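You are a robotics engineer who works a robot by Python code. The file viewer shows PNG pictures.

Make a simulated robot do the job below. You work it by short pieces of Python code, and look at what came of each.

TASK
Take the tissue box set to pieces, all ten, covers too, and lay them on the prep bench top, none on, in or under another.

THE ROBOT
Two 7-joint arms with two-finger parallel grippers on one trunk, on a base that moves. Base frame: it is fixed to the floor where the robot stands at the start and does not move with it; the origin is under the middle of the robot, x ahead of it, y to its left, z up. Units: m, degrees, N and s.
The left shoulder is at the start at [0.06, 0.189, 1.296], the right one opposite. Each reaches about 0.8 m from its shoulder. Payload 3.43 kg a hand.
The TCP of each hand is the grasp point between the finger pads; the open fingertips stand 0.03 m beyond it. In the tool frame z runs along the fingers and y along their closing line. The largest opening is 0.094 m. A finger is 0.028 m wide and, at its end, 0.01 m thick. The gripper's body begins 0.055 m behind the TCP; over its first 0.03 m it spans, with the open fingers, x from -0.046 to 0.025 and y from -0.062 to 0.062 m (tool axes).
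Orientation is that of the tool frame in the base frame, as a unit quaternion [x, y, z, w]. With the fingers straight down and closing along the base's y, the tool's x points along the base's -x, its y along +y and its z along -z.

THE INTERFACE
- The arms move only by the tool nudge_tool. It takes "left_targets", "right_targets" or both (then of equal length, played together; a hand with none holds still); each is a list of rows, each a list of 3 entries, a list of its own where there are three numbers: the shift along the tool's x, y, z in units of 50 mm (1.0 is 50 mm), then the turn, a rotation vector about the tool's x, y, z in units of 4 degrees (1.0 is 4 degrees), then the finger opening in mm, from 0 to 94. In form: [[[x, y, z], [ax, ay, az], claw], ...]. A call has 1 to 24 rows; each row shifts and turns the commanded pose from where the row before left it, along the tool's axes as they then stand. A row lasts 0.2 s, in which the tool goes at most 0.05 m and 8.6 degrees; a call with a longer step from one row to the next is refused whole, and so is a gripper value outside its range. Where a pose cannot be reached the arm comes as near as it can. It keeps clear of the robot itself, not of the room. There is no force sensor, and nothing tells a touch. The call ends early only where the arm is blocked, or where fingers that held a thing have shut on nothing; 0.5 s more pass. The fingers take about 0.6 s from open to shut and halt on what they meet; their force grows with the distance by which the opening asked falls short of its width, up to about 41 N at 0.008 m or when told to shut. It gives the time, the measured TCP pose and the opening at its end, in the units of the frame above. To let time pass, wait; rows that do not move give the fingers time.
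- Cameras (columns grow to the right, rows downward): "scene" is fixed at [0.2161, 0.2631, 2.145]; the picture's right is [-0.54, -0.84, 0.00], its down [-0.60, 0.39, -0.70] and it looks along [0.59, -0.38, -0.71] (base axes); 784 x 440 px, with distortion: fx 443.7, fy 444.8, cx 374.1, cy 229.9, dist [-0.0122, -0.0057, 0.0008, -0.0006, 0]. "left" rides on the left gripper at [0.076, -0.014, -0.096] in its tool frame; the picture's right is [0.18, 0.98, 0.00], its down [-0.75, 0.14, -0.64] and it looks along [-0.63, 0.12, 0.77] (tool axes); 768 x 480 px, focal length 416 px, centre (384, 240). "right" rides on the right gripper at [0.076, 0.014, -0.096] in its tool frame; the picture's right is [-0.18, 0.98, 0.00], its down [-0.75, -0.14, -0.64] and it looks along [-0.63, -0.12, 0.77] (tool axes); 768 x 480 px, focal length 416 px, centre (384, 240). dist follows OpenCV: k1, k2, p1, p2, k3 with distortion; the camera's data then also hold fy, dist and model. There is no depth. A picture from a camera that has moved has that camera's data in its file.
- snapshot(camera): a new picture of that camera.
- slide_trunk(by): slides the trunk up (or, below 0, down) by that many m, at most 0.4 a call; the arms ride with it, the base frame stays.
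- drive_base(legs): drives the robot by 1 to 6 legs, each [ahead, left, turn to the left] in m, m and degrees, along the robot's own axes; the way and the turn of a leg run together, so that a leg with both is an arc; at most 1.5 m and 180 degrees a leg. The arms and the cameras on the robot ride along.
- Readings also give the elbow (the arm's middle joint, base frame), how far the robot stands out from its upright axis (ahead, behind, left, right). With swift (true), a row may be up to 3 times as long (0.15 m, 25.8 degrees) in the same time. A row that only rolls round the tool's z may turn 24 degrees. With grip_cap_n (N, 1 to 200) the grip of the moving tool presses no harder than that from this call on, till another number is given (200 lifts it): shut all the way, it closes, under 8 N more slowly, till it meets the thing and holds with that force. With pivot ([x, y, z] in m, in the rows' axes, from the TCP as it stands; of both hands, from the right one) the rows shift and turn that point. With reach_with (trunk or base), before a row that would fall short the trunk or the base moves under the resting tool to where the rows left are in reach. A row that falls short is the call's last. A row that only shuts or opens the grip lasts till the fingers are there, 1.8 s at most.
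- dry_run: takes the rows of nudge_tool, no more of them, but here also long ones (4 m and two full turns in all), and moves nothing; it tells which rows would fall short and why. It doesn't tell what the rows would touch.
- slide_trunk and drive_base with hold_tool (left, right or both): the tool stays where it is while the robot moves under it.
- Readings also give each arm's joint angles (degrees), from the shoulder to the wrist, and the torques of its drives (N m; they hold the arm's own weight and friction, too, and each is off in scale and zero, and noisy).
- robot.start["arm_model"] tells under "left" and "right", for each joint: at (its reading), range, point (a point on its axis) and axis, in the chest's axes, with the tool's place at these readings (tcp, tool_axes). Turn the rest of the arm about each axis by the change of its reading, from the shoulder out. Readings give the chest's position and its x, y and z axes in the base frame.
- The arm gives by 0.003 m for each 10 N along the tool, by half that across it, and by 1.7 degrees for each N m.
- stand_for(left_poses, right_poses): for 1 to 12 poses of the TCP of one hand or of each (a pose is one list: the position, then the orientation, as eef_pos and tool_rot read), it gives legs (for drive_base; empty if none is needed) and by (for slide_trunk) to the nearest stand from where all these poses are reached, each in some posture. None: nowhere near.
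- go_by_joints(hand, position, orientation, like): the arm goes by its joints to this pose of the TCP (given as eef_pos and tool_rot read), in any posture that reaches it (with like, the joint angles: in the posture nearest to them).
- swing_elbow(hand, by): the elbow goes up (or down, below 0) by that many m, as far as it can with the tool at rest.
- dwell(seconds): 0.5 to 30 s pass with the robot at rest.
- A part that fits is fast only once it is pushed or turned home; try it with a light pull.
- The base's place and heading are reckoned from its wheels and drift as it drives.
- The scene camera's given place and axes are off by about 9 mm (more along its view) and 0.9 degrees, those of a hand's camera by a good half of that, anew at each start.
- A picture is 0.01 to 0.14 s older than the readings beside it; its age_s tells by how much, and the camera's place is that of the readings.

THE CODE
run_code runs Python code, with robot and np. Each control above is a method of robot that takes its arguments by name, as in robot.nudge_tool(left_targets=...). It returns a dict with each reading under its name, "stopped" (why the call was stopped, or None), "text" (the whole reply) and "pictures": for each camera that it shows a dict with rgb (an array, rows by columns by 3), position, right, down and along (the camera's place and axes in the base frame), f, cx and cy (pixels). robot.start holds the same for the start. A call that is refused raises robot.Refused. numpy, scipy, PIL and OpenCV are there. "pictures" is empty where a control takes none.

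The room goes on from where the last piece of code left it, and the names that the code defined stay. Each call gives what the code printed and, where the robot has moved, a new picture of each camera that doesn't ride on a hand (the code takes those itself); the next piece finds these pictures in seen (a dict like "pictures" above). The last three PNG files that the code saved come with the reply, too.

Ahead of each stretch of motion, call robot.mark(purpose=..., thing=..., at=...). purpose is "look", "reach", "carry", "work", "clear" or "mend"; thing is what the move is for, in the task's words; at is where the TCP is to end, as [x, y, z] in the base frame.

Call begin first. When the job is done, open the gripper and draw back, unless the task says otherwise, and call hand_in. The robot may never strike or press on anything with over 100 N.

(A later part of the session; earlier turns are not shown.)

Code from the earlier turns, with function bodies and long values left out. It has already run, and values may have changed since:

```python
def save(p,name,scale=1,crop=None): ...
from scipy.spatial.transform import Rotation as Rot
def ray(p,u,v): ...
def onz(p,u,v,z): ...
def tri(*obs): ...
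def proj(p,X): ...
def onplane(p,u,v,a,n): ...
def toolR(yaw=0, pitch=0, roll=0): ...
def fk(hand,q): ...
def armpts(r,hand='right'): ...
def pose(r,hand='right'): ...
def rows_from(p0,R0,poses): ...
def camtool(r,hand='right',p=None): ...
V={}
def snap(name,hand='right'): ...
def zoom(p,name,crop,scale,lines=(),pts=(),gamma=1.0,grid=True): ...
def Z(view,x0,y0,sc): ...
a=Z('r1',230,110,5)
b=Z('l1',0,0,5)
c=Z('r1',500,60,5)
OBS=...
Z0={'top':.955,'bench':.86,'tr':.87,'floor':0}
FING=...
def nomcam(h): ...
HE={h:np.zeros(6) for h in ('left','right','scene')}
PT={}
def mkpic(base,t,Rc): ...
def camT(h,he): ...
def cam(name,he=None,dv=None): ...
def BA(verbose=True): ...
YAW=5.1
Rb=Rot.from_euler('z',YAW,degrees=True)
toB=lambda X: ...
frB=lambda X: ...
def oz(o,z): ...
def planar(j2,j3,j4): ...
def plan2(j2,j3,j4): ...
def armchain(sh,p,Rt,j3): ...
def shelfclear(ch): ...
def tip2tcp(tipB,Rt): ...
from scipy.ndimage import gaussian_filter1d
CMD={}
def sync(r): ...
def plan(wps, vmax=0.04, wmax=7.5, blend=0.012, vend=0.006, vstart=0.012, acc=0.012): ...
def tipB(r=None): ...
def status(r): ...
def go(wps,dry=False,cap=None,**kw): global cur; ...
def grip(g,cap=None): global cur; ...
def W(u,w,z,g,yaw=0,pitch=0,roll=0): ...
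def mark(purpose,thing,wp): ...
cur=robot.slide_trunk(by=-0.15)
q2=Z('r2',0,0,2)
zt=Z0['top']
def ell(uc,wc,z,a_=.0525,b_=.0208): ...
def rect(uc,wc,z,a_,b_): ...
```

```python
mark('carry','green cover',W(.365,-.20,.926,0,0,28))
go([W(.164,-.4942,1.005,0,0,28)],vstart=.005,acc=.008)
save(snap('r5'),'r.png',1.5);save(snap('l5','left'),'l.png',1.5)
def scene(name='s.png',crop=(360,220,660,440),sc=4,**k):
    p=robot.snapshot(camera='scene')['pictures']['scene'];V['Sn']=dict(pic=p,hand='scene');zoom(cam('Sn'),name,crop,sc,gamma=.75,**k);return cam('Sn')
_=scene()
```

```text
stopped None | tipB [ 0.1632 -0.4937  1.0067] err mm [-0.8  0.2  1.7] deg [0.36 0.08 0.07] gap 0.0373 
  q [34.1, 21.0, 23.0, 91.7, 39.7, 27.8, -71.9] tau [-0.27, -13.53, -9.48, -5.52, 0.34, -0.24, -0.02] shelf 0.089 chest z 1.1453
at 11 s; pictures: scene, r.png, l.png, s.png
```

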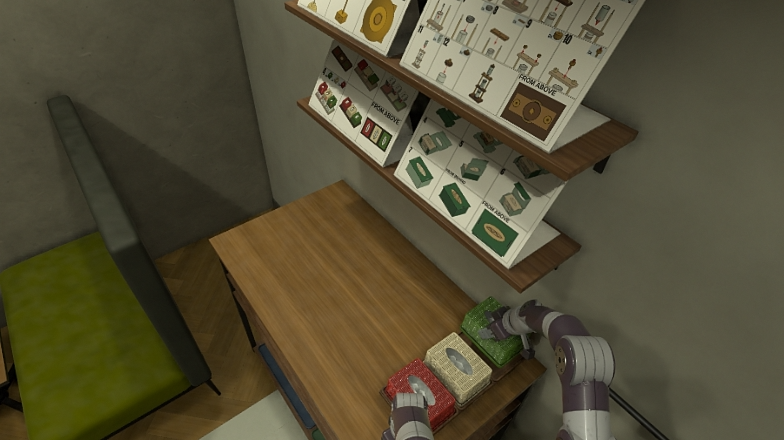

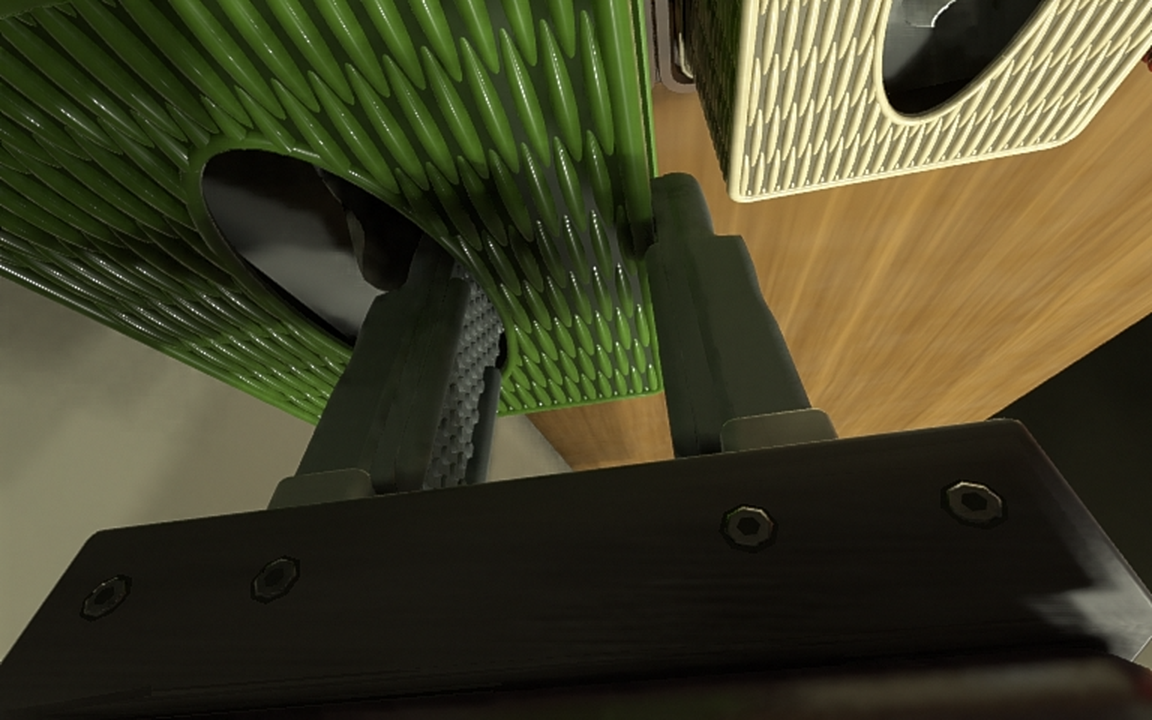

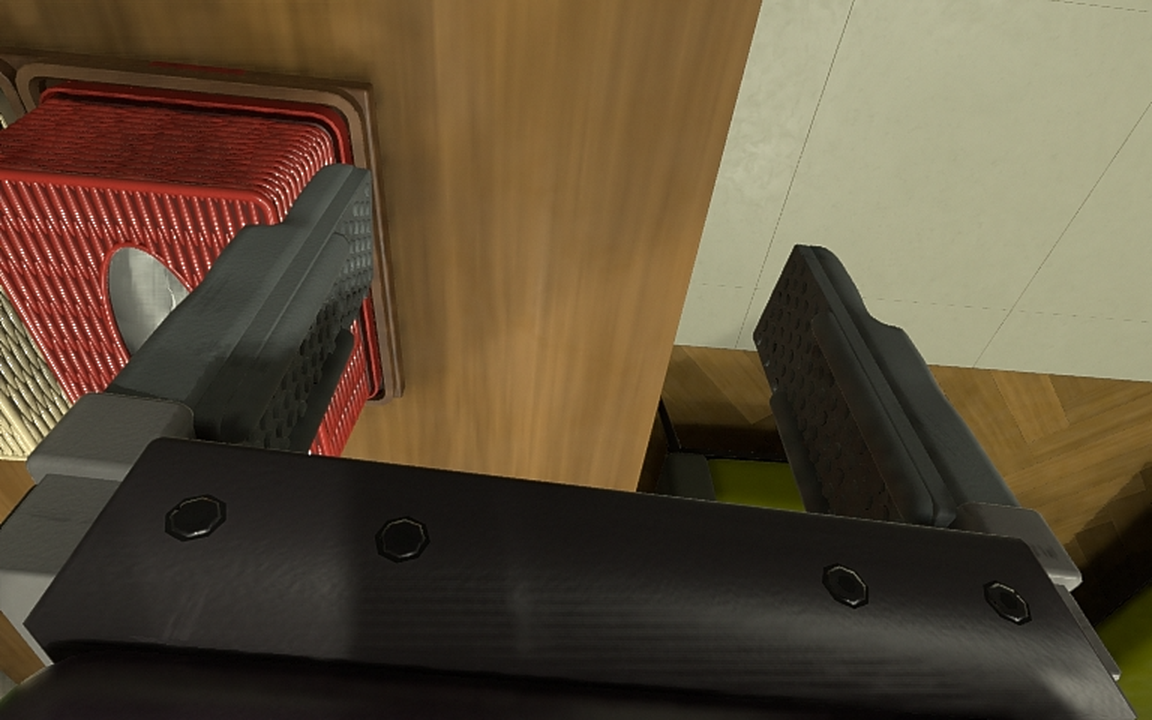

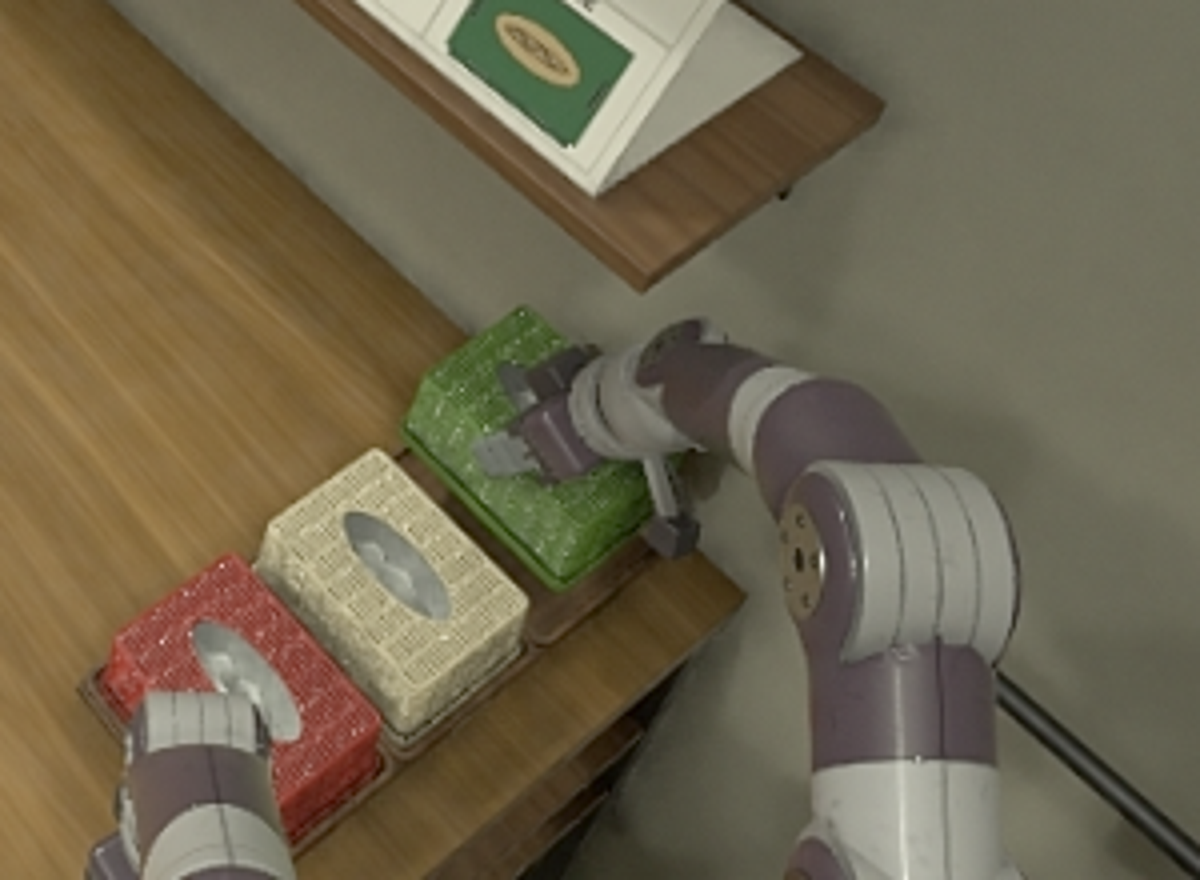

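```python
zoom(cam('l1'),'a.png',(230,0,310,200),8,gamma=.6)
zoom(cam('l5'),'b.png',(150,40,290,290),6,gamma=.6)
zoom(cam('r3'),'c.png',(400,0,540,190),7,gamma=.45)
pc=mkpic(dict(f=415.6,cx=384,cy=240),*camT('right',HE['right']))
ex=np.array([1,0,0.])
for q in [(118,112),(180,97),(240,90),(275,97),(300,115),(365,195),(425,280),(470,290),(550,287),(650,380),(700,460)]:
    print(q,(onplane(pc,500+q[0]/5,80+q[1]/5,ex*.0135,ex)*1000).round(1))
for q in [(710,250),(728,251),(62,357),(678,280)]: print(q,(onplane(pc,*q,ex*.014,ex)*1000).round(1),(onplane(pc,*q,ex*.025,ex)*1000).round(1))
```

```text
(118, 112) [13.5 47.2 31.3]
(180, 97) [13.5 51.1 31.9]
(240, 90) [13.5 54.4 31.4]
(275, 97) [13.5 55.9 29.5]
(300, 115) [13.5 56.4 26.5]
(365, 195) [13.5 56.4 15.4]
(425, 280) [13.5 56.   5.3]
(470, 290) [13.5 57.6  3.6]
(550, 287) [13.5 61.   2.6]
(650, 380) [13.5 61.6 -7. ]
(700, 460) [ 13.5  60.8 -13.8]
(710, 250) [ 14.   60.3 -39.8] [ 25.   51.5 -50.2]
(728, 251) [ 14.   62.7 -40.6] [ 25.   53.3 -50.8]
(62, 357) [ 14.  -58.6 -46. ] [ 25.  -43.9 -55.2]
(678, 280) [ 14.   52.5 -45.4] [ 25.   45.2 -54.7]
at 11 s; pictures: a.png, b.png, c.png
```

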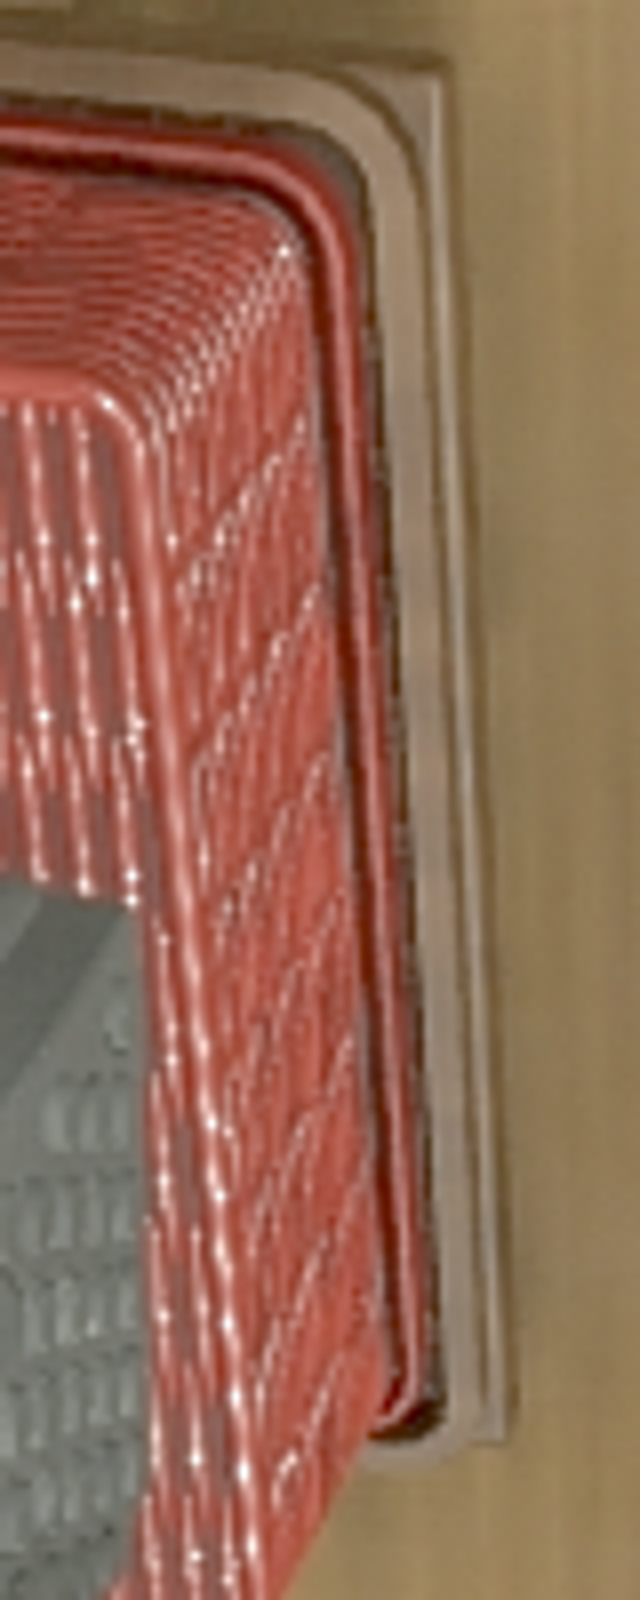

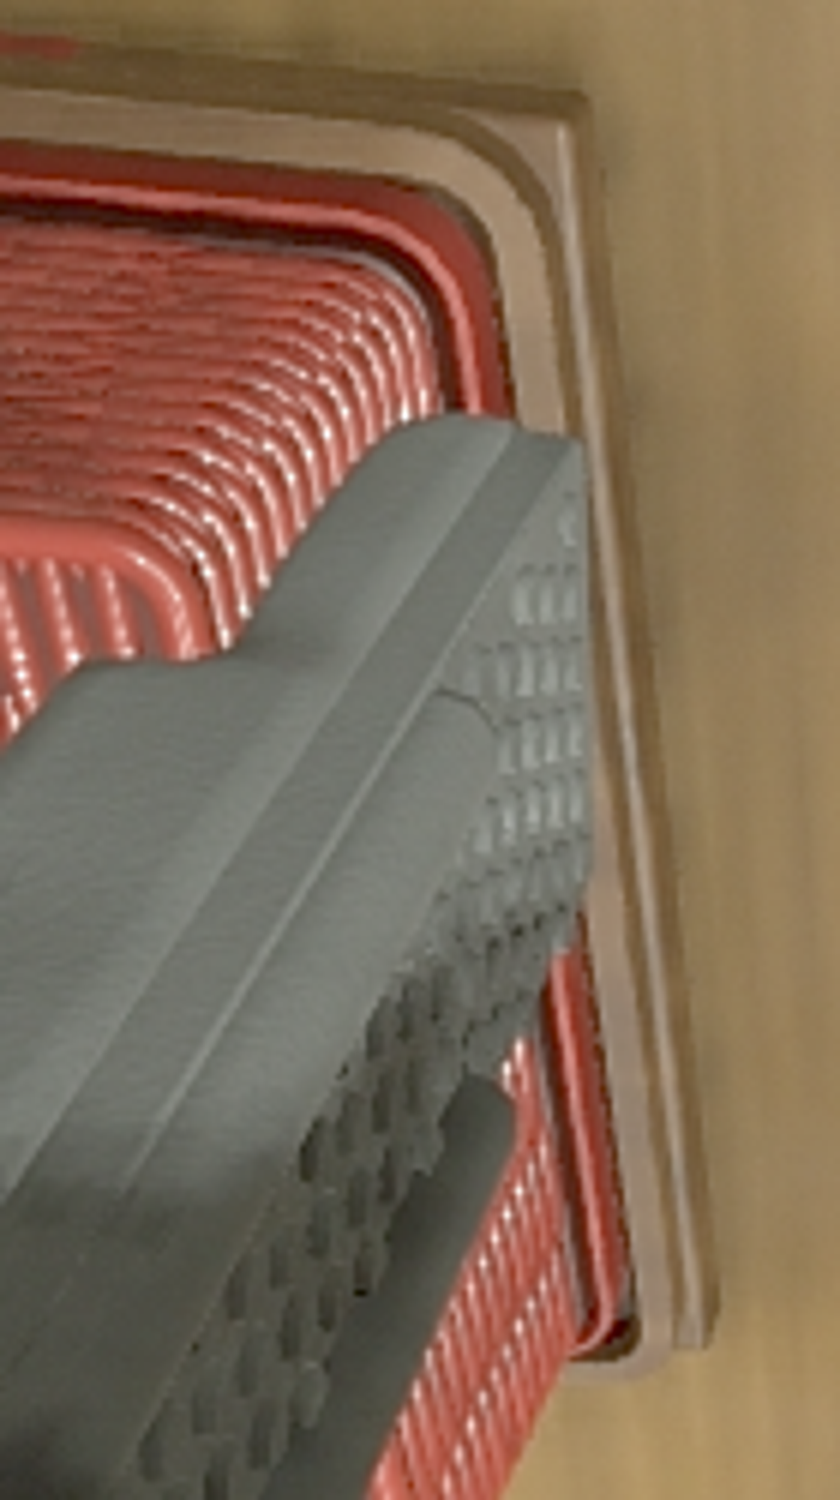

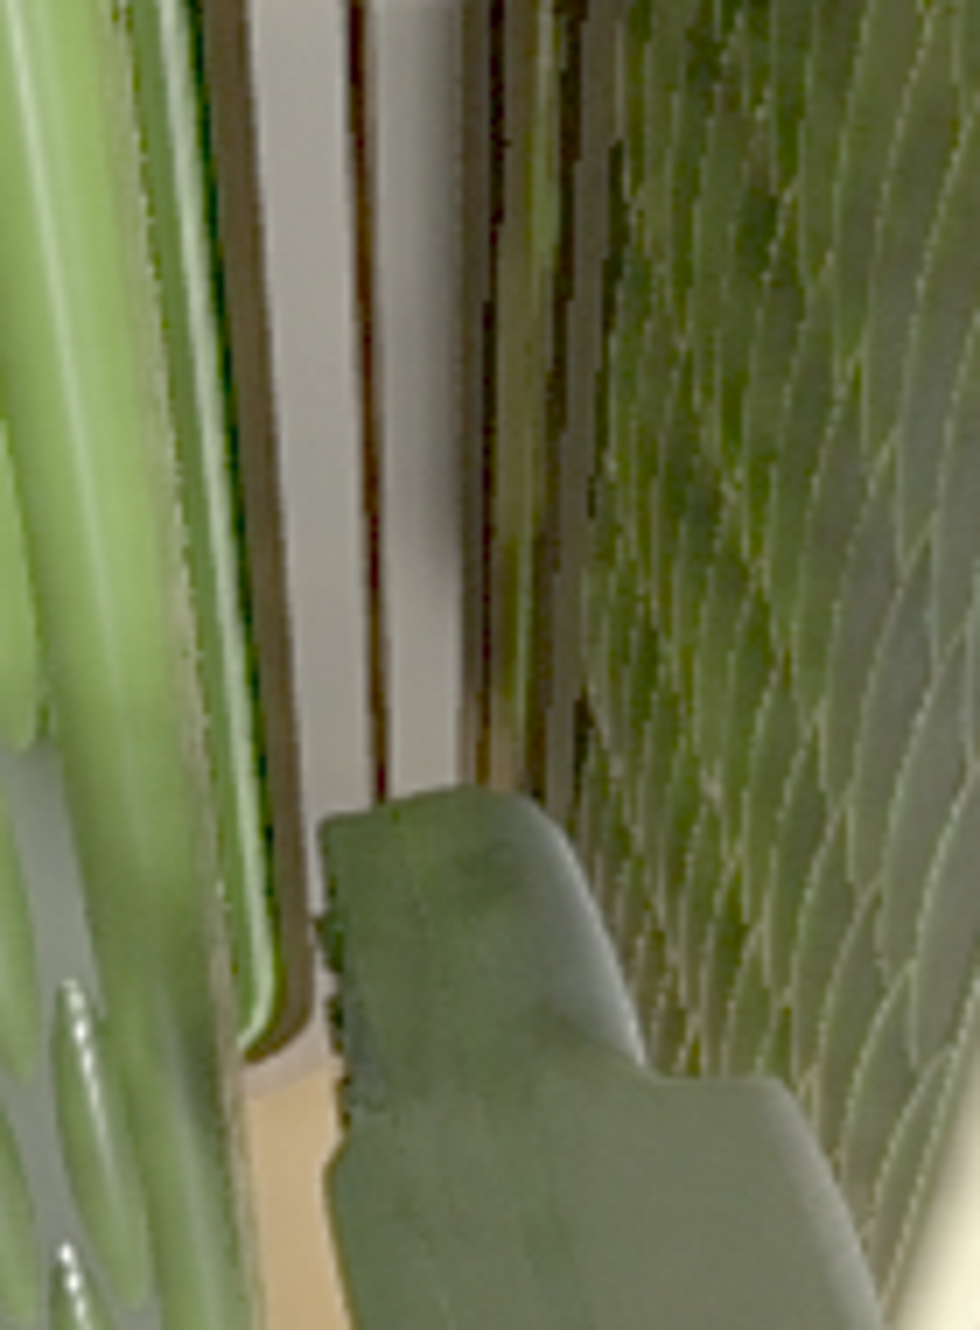

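```python
A1=Z('l1',230,0,8);B5=Z('l5',150,40,6);C3=Z('r3',400,0,7)
OBS['tNL'].append(B5(572,120));OBS['tNLb'].append(B5(590,90));OBS['tFL'].append(B5(706,1347));OBS['rNL'].append(B5(150,565))
OBS['leg1'].append(('l5',660/1.5,398/1.5))
OBS['pNL']=[B5(420,240),A1(305,183),c(715,255)];OBS['pFL']=[B5(603,1330),A1(405,1415)]
q3=Z('r3',0,0,1.5);q5=Z('r5',0,0,1.5)
OBS['cFR'].append(q5(739,196));OBS['cFL'].append(q5(1066,139))
BA(False)
for n in ['pNL','pFL','rNL','rFL','tNL','tFL','cFR','cFL','gNL','gFL','bNL']: print(n,toB(PT[n]))
zr=(PT['pNL'][2]+PT['pFL'][2])/2;zt=Z0['top']
print('l1 wall/rim in/bead/out',[oz(A1(x,800),zr) for x in (334,354,365,376)],'top edge',oz(A1(190,800),zt),oz(A1(275,1500),zt))
print('l5',[oz(B5(x,400),zr) for x in (441,460,470,482)],oz(B5(212,640),zt))
print('r3',[oz(C3(x,300),zr) for x in (150,185,222)],oz(C3(145,300),zt),[oz(C3(x,300),.876) for x in (265,365,460)],[oz(C3(x,600),zr) for x in (497,535,585)])
```

```text
res leg1 l5 [-0.4897 -3.2731]
fing right [0.4146 1.3341]
fing right [-1.397   0.4556]
fing right [ 1.8547 -1.0385]
cost 43.54634241505233 fg [0.0138 0.0298] {'top': 0.948, 'bench': 0.8604, 'tr': 0.8694, 'floor': 0.0003}
{'left': array([-0.0027, -0.0013,  0.0011, -0.0038,  0.0018, -0.0011]), 'right': array([-0.0069,  0.0017,  0.003 , -0.0017, -0.0076,  0.    ]), 'scene': array([ 0.0027, -0.0088, -0.0039,  0.003 , -0.0124, -0.0245])}
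pNL [ 0.0735 -0.181   0.8825]
pFL [ 0.2466 -0.1812  0.8717]
rNL [ 0.0803 -0.1864  0.9481]
rFL [ 0.2336 -0.1862  0.9479]
tNL [ 0.0631 -0.1667  0.8694]
tFL [ 0.2518 -0.1669  0.8694]
cFR [ 0.2354 -0.4409  0.9482]
cFL [ 0.2359 -0.3325  0.948 ]
gNL [ 0.0819 -0.4757  0.948 ]
gFL [ 0.2364 -0.4794  0.9478]
bNL [-0.0001 -0.0004  0.8604]
l1 wall/rim in/bead/out [array([ 0.1491, -0.1835,  0.8771]), array([ 0.1488, -0.1809,  0.8771]), array([ 0.1486, -0.1794,  0.8771]), array([ 0.1485, -0.178 ,  0.8771])] top edge [ 0.1211 -0.1831  0.948 ] [ 0.2127 -0.1812  0.948 ]
l5 [array([ 0.0937, -0.1832,  0.8771]), array([ 0.0935, -0.181 ,  0.8771]), array([ 0.0934, -0.1798,  0.8771]), array([ 0.0932, -0.1785,  0.8771])] [ 0.088  -0.1825  0.948 ]
r3 [array([ 0.1725, -0.4699,  0.8771]), array([ 0.173 , -0.4679,  0.8771]), array([ 0.1736, -0.4658,  0.8771])] [ 0.106  -0.4729  0.948 ] [array([ 0.1752, -0.4632,  0.876 ]), array([ 0.1767, -0.4573,  0.876 ]), array([ 0.1781, -0.4517,  0.876 ])] [array([ 0.203 , -0.4491,  0.8771]), array([ 0.2037, -0.4465,  0.8771]), array([ 0.2046, -0.4431,  0.8771])]
at 11 s; pictures: none, as the robot has not moved
```

```python
C={'right':CMD,'left':dict(p=np.mean([pose(V[n]['rd'],'left')[0] for n in ('r2','r3','r4','r5')],0),R=Rot.from_quat([V[n]['rd']['left_tool_rot'] for n in ('r2','r3','r4','r5')]).mean(),g=94)}
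def planh(h,wps,**kw):
    global CMD
    keep=CMD;CMD=C[h]
    try: return plan(wps,**kw)
    finally: CMD=keep
def stat2(r,hands=('left','right')):
    for h in hands:
        p,Rt=pose(r,h);print(h,'tipB',toB(p+Rt.apply([0,0,.03])),'err',(Rb.inv().apply(p-C[h]['p'])*1000).round(1),'deg',np.degrees((Rt*C[h]['R'].inv()).as_rotvec()).round(2),'gap',r[h+'_finger_gap'],'\n   q',r[h+'_joint angles'],'tau',r[h+'_joint torques'])
def play(ps,dry=False,cap=None,force=False):
    global cur
    n=max(len(v) for v in ps.values());args={}
    for h in ps:
        ps[h]=ps[h]+[ps[h][-1]]*(n-len(ps[h]));args[h+'_targets']=rows_from(C[h]['p'],C[h]['R'],ps[h])
    assert n<=24,n
    t=robot.dry_run(**args)['text']
    if dry or ('every row is in reach' not in t and not force):
        print(n,'rows; dry:',t)
        if not dry: raise RuntimeError('not in reach')
        return
    cur=robot.nudge_tool(**args,**({'grip_cap_n':cap} if cap else {}))
    for h in ps: C[h].update(p=ps[h][-1][0],R=ps[h][-1][1],g=ps[h][-1][2])
    stat2(cur,list(ps))
    if cur['stopped']: print(cur['text']);raise RuntimeError('stopped')
def go2(left=None,right=None,dry=False,cap=None,dl=0,dr=0,**kw):
    ps={}
    for h,w,d in (('left',left,dl),('right',right,dr)):
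        if w: ps[h]=[(C[h]['p'],C[h]['R'],C[h]['g'])]*d+planh(h,w,**kw)
    play(ps,dry,cap)
def WK(u,w,z,al,g=94,yaw=0,pitch=0):
    Rt=toolR(YAW+yaw,pitch,-al);return (frB([u,w,z])-Rt.apply([0,-g/2000-.010,.03]),Rt,g)
UG,WG=.112,-.046      # right fingertip centre when the box stands in the strip
wall=WG+.0195
for al in (22,25,28):
    play(dict(right=[W(.164,-.4942,1.035,0,0,28),W(UG,WG,1.035,0,0,28),W(UG,WG,.9285,0,0,28),W(UG,WG,.9285,0,0,28),W(UG,WG,1.02,0,0,28)],
          left=[WK(UG-.005,wall+.04,.92,al)]*3+[WK(UG-.005,wall,.875,al)]),dry=True)
```

```text
5 rows; dry: every row is in reach
5 rows; dry: every row is in reach
5 rows; dry: every row is in reach
at 11 s; pictures: scene
```

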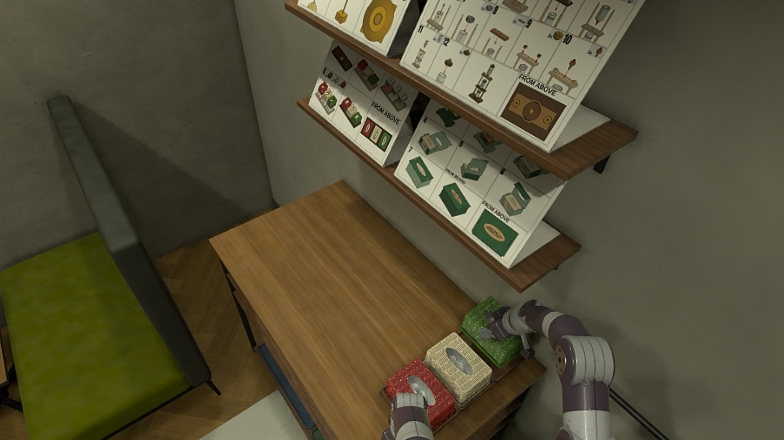

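```python
mark('carry','green bottom plate with its cover',W(UG,WG,.9285,0,0,28))
go2(right=[W(.135,-.4942,1.037,0,0,28),W(UG,WG,1.037,0,0,28),W(UG,WG,.936,0,0,28)],left=[WK(.07,0.0,1.0,15),WK(UG-.005,wall+.03,.925,22)],vmax=.042)
save(snap('r6'),'r.png',1);save(snap('l6','left'),'l.png',2);_=scene(crop=(300,260,600,440))
```

```text
left tipB [0.106  0.0587 0.9065] err [-1.   2.3  2.9] deg [ 0.19  0.03 -0.2 ] gap 0.094 
   q [6.2, 25.9, 23.3, 111.2, 49.4, 29.3, -47.0] tau [0.09, -7.47, -7.9, -4.12, 0.15, 0.26, 0.05]
right tipB [ 0.1121 -0.0456  0.9386] err [0.2 0.3 2.6] deg [0.24 0.22 0.04] gap 0.0373 
   q [-40.8, 5.2, 50.0, 96.1, -71.9, 16.5, 103.7] tau [-0.06, -11.15, -9.32, -4.59, -0.18, 0.26, -0.01]
at 15 s; pictures: scene, r.png, l.png, s.png
```

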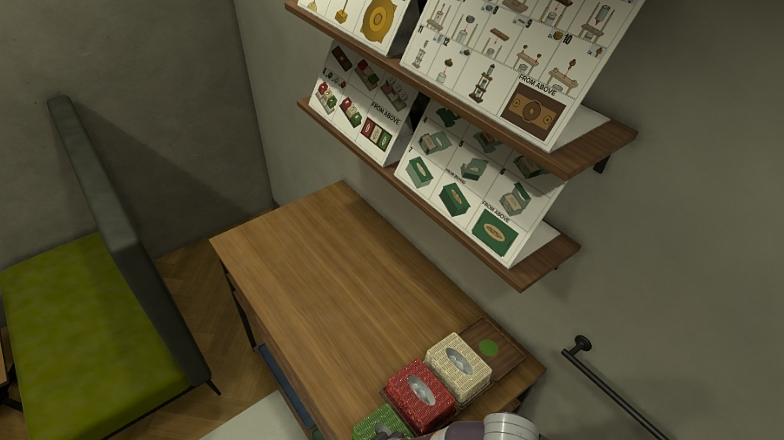

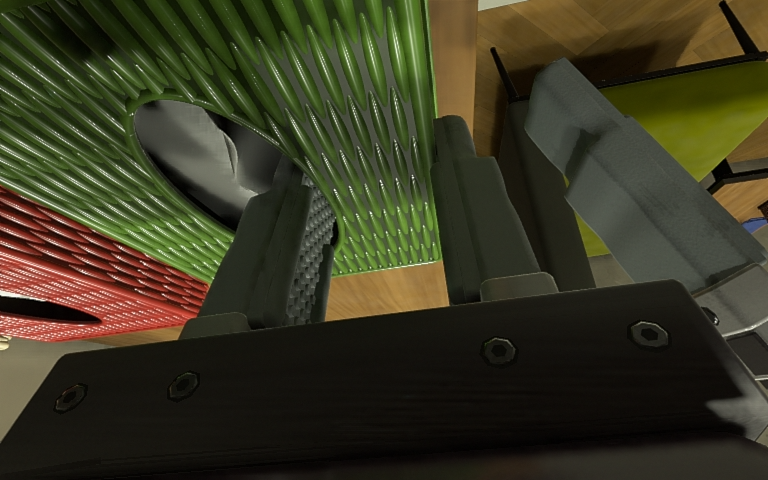

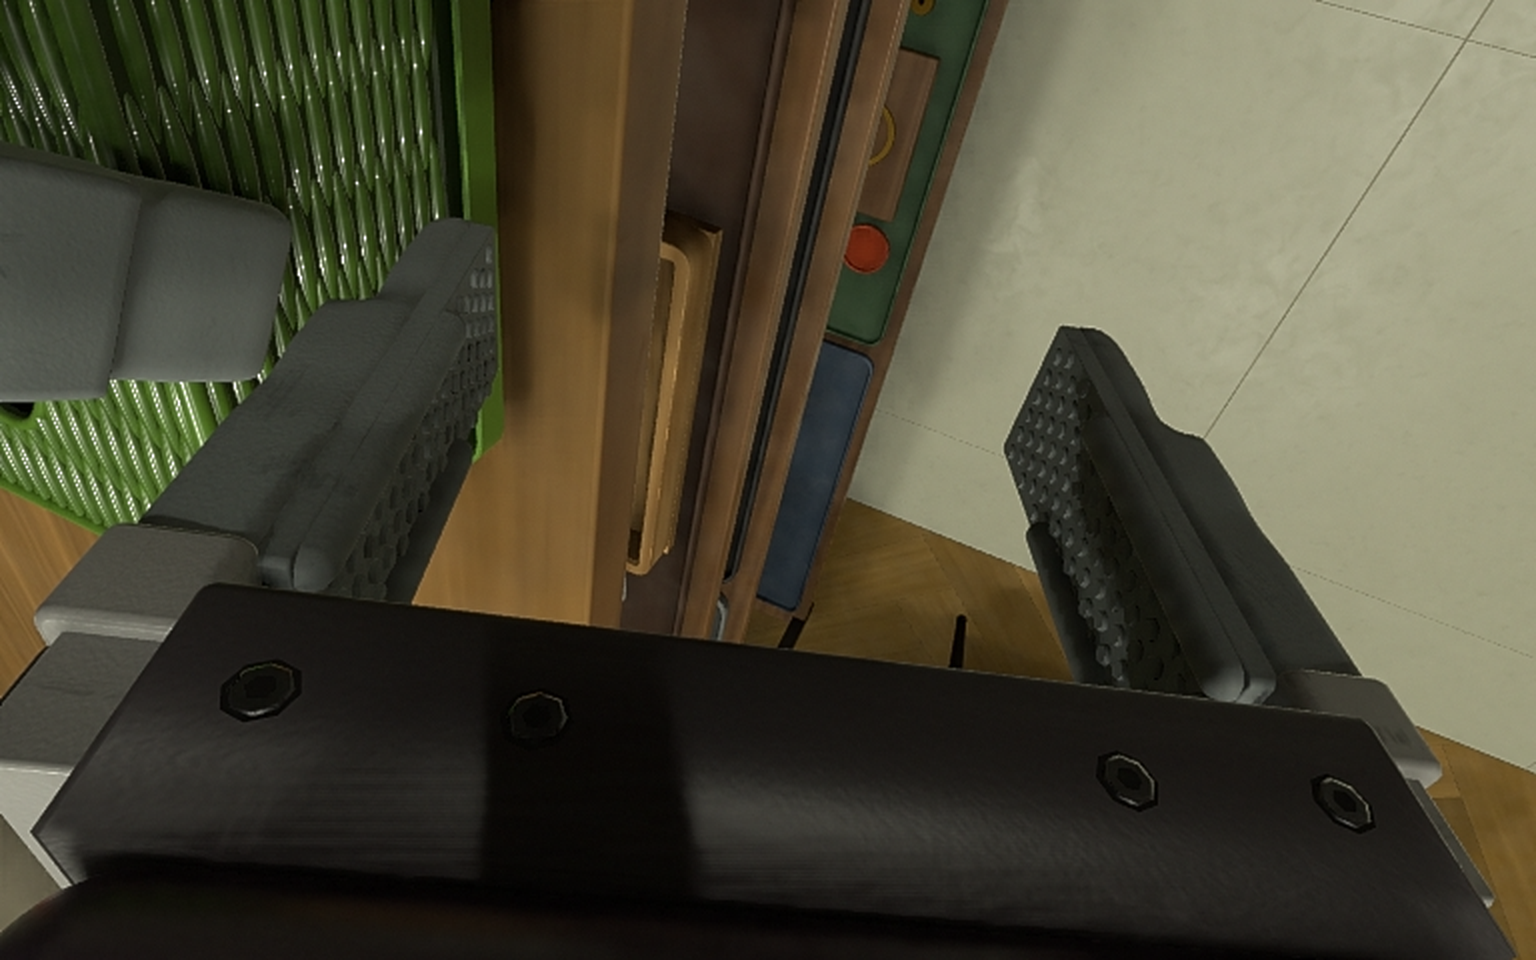

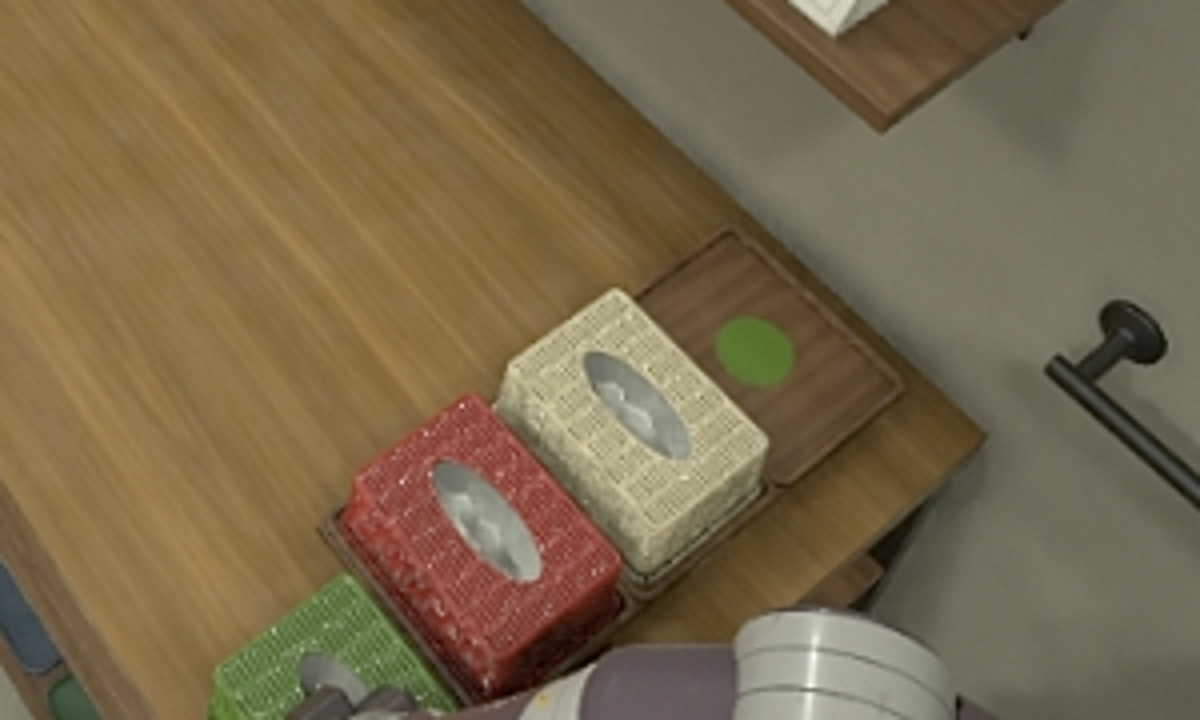

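```python
def boxlines(p,Rt,xr,yr,zr):
    c_=lambda i,j,k:p+Rt.apply([xr[i],yr[j],zr[k]])
    return [[c_(0,0,k),c_(1,0,k),c_(1,1,k),c_(0,1,k),c_(0,0,k)] for k in (0,1)]+[[c_(i,j,0),c_(i,j,1)] for i in (0,1) for j in (0,1)]
def fingerlines(p,Rt,gap,sg):
    return boxlines(p,Rt,(-.014,.014),(sg*gap/2,sg*(gap/2+.01)),(.004,.03))+boxlines(p,Rt,(-.014,.014),(sg*gap/2,sg*(gap/2+.015)),(-.04,.004))
def fkpose(r,h):
    p,T=fk(h,r[h+'_joint angles']);Cm=np.array(r['chest axes']).T;return np.array(r['chest position'])+Cm@p[-1]
for h,n in (('left','l6'),('right','r6')):
    print(h,'cmd',toB(C[h]['p']),'read',toB(pose(cur,h)[0]),'cam-based',toB(V[n]['pic']['position']-C[h]['R'].apply(nomcam(h)[0])),'fk',toB(fkpose(cur,h)))
    V[n]['pose']=(C[h]['p'],C[h]['R'])
ln=lambda w,z,u0=.03,u1=.19:[frB([u0,w,z]),frB([u1,w,z])]
zoom(cam('l6'),'a.png',(0,0,360,300),4.5,lines=fingerlines(CMD['p'],CMD['R'],.0373,1)+[ln(wall+.005,.8805),ln(wall+.005,.8675),ln(0,.86,.03,.4)],gamma=.7)
zoom(cam('r6'),'b.png',(380,0,768,300),4,lines=fingerlines(C['left']['p'],C['left']['R'],.094,-1)+[ln(wall+.005,.8805),ln(wall,.9465),ln(0,.86,.03,.4)],gamma=.7)
```

```text
left cmd [0.107  0.0676 0.9315] read [0.106  0.0699 0.9344] cam-based [0.1055 0.0694 0.9333] fk [0.1056 0.0708 0.9334]
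right cmd [ 0.0979 -0.046   0.9625] read [ 0.0981 -0.0457  0.9651] cam-based [ 0.0977 -0.0442  0.9652] fk [ 0.097  -0.0451  0.9653]
at 15 s; pictures: a.png, b.png
```

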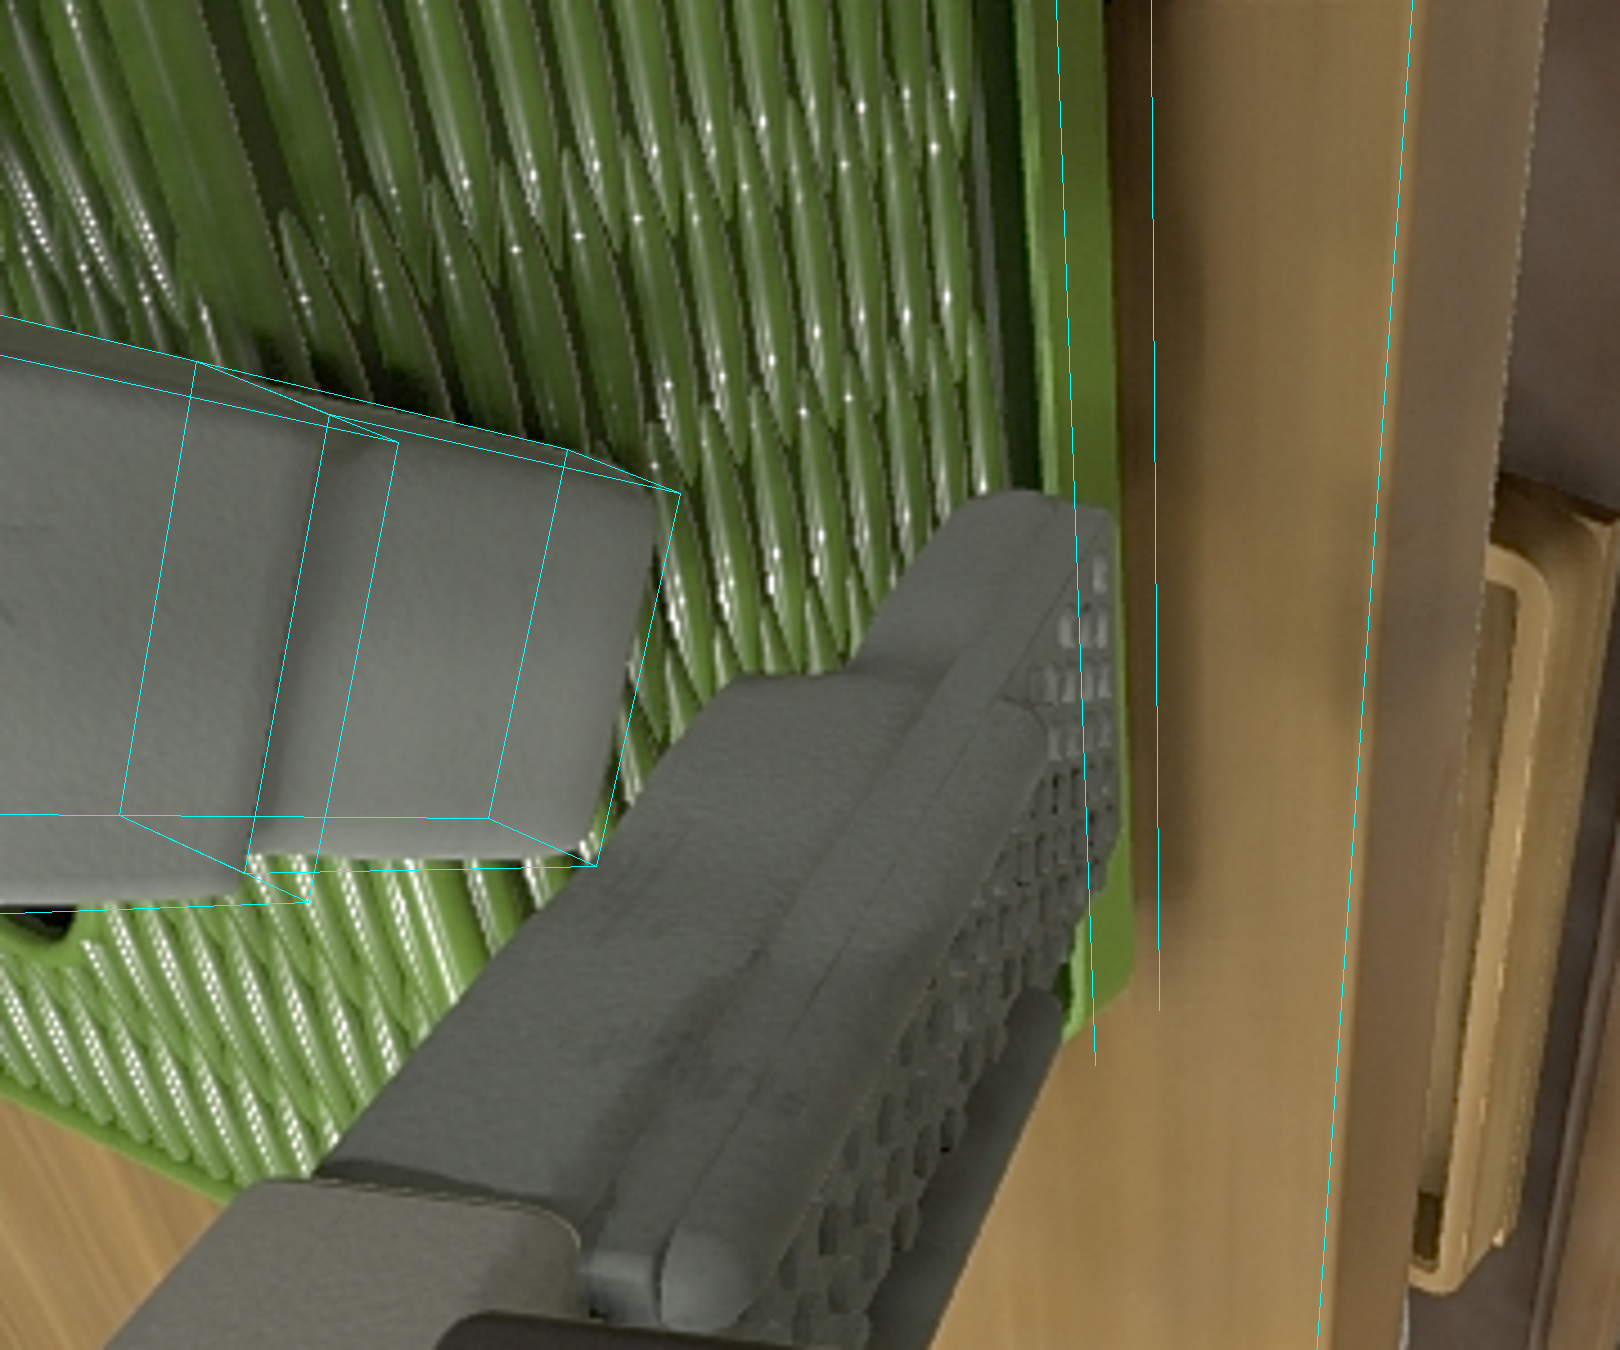

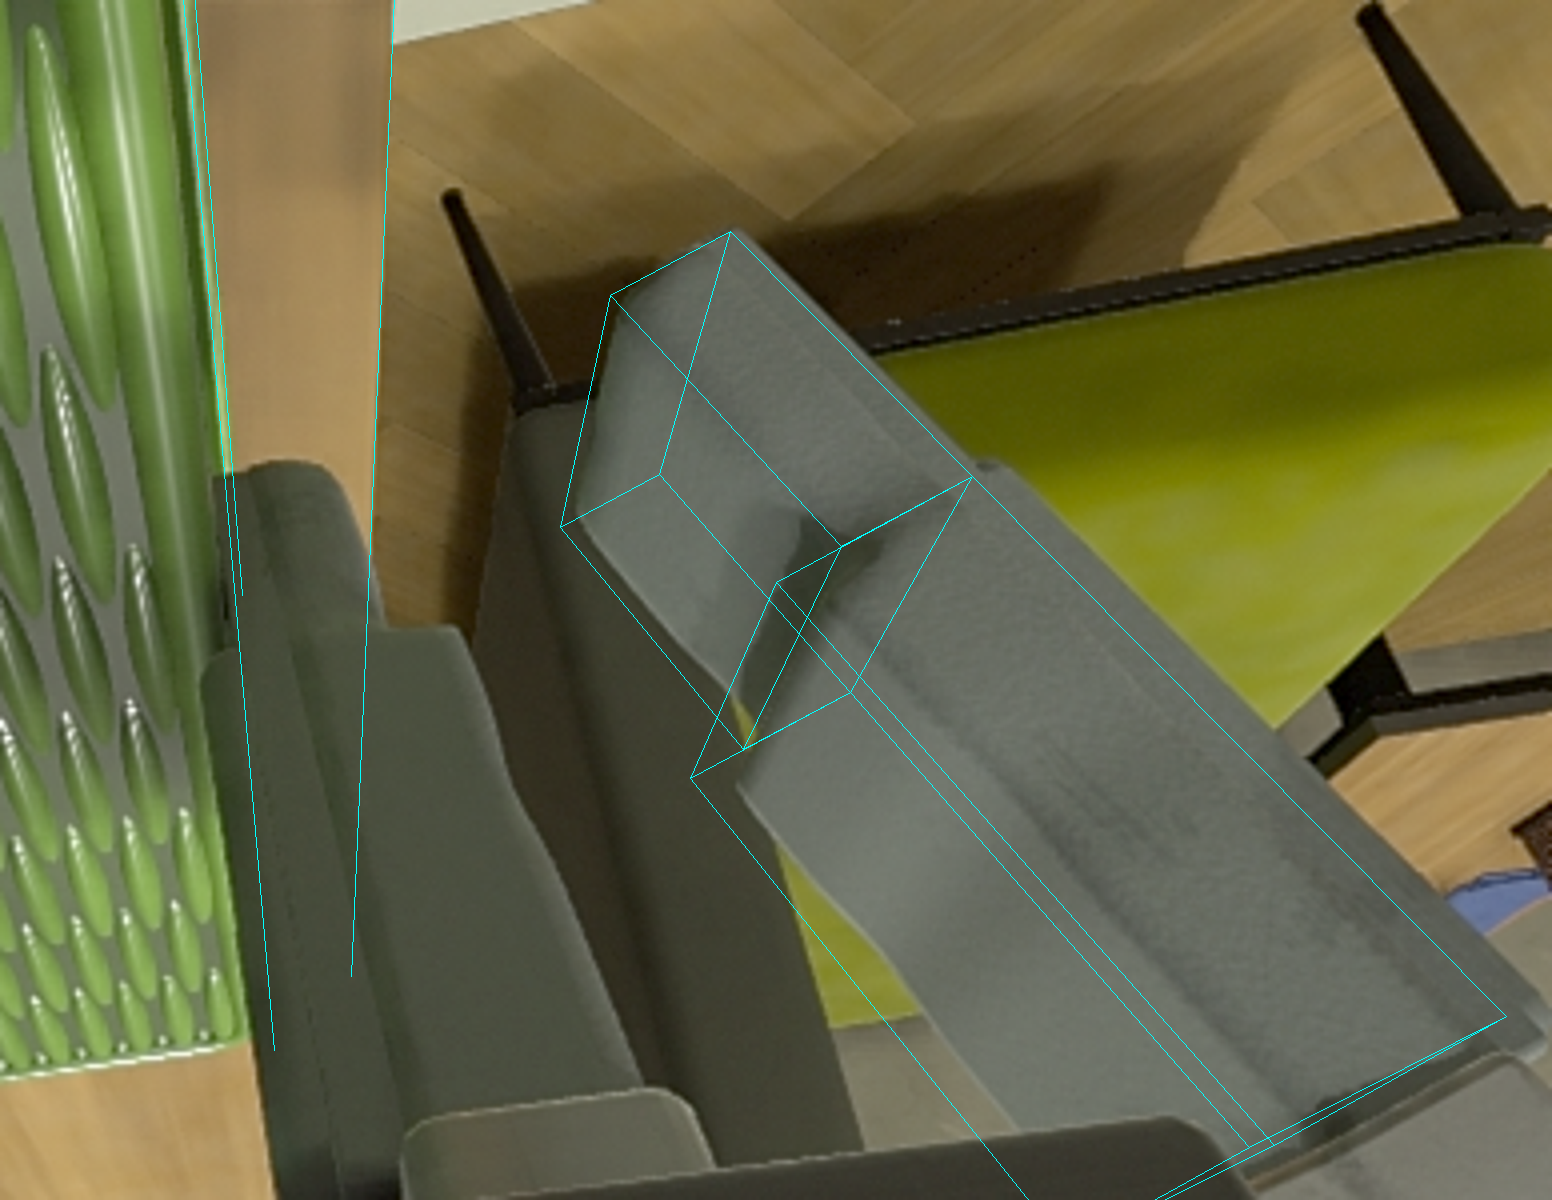

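```python
mark('reach','green bottom plate',WK(UG-.005,wall-.002,.8728,22))
go2(right=[W(UG,WG,.9255,0,0,28)],left=[WK(UG-.005,wall-.002,.884,22),WK(UG-.005,wall-.002,.8728,22)],blend=.003,vend=.003,vstart=.008,acc=.006)
save(snap('r7'),'r.png',1.5);zoom(snap('l7','left'),'l.png',(60,0,420,280),4,gamma=.6)
```

```text
left tipB [0.1055 0.0259 0.8523] err [-1.6  1.6  0.8] deg [-0.03 -0.19 -0.04] gap 0.0939 
   q [0.9, 31.1, 31.2, 104.0, 62.9, 24.9, -56.4] tau [-1.26, -7.66, -7.46, -2.55, 0.04, 0.41, 0.0]
right tipB [ 0.1107 -0.0467  0.9256] err [-1.3 -0.6  0.1] deg [-0.3  -0.06 -0.09] gap 0.0372 
   q [-41.3, 5.0, 53.9, 93.3, -74.3, 17.1, 106.5] tau [-0.37, -12.83, -10.4, -5.6, -0.37, -0.13, 0.08]
at 17 s; pictures: scene, r.png, l.png
```

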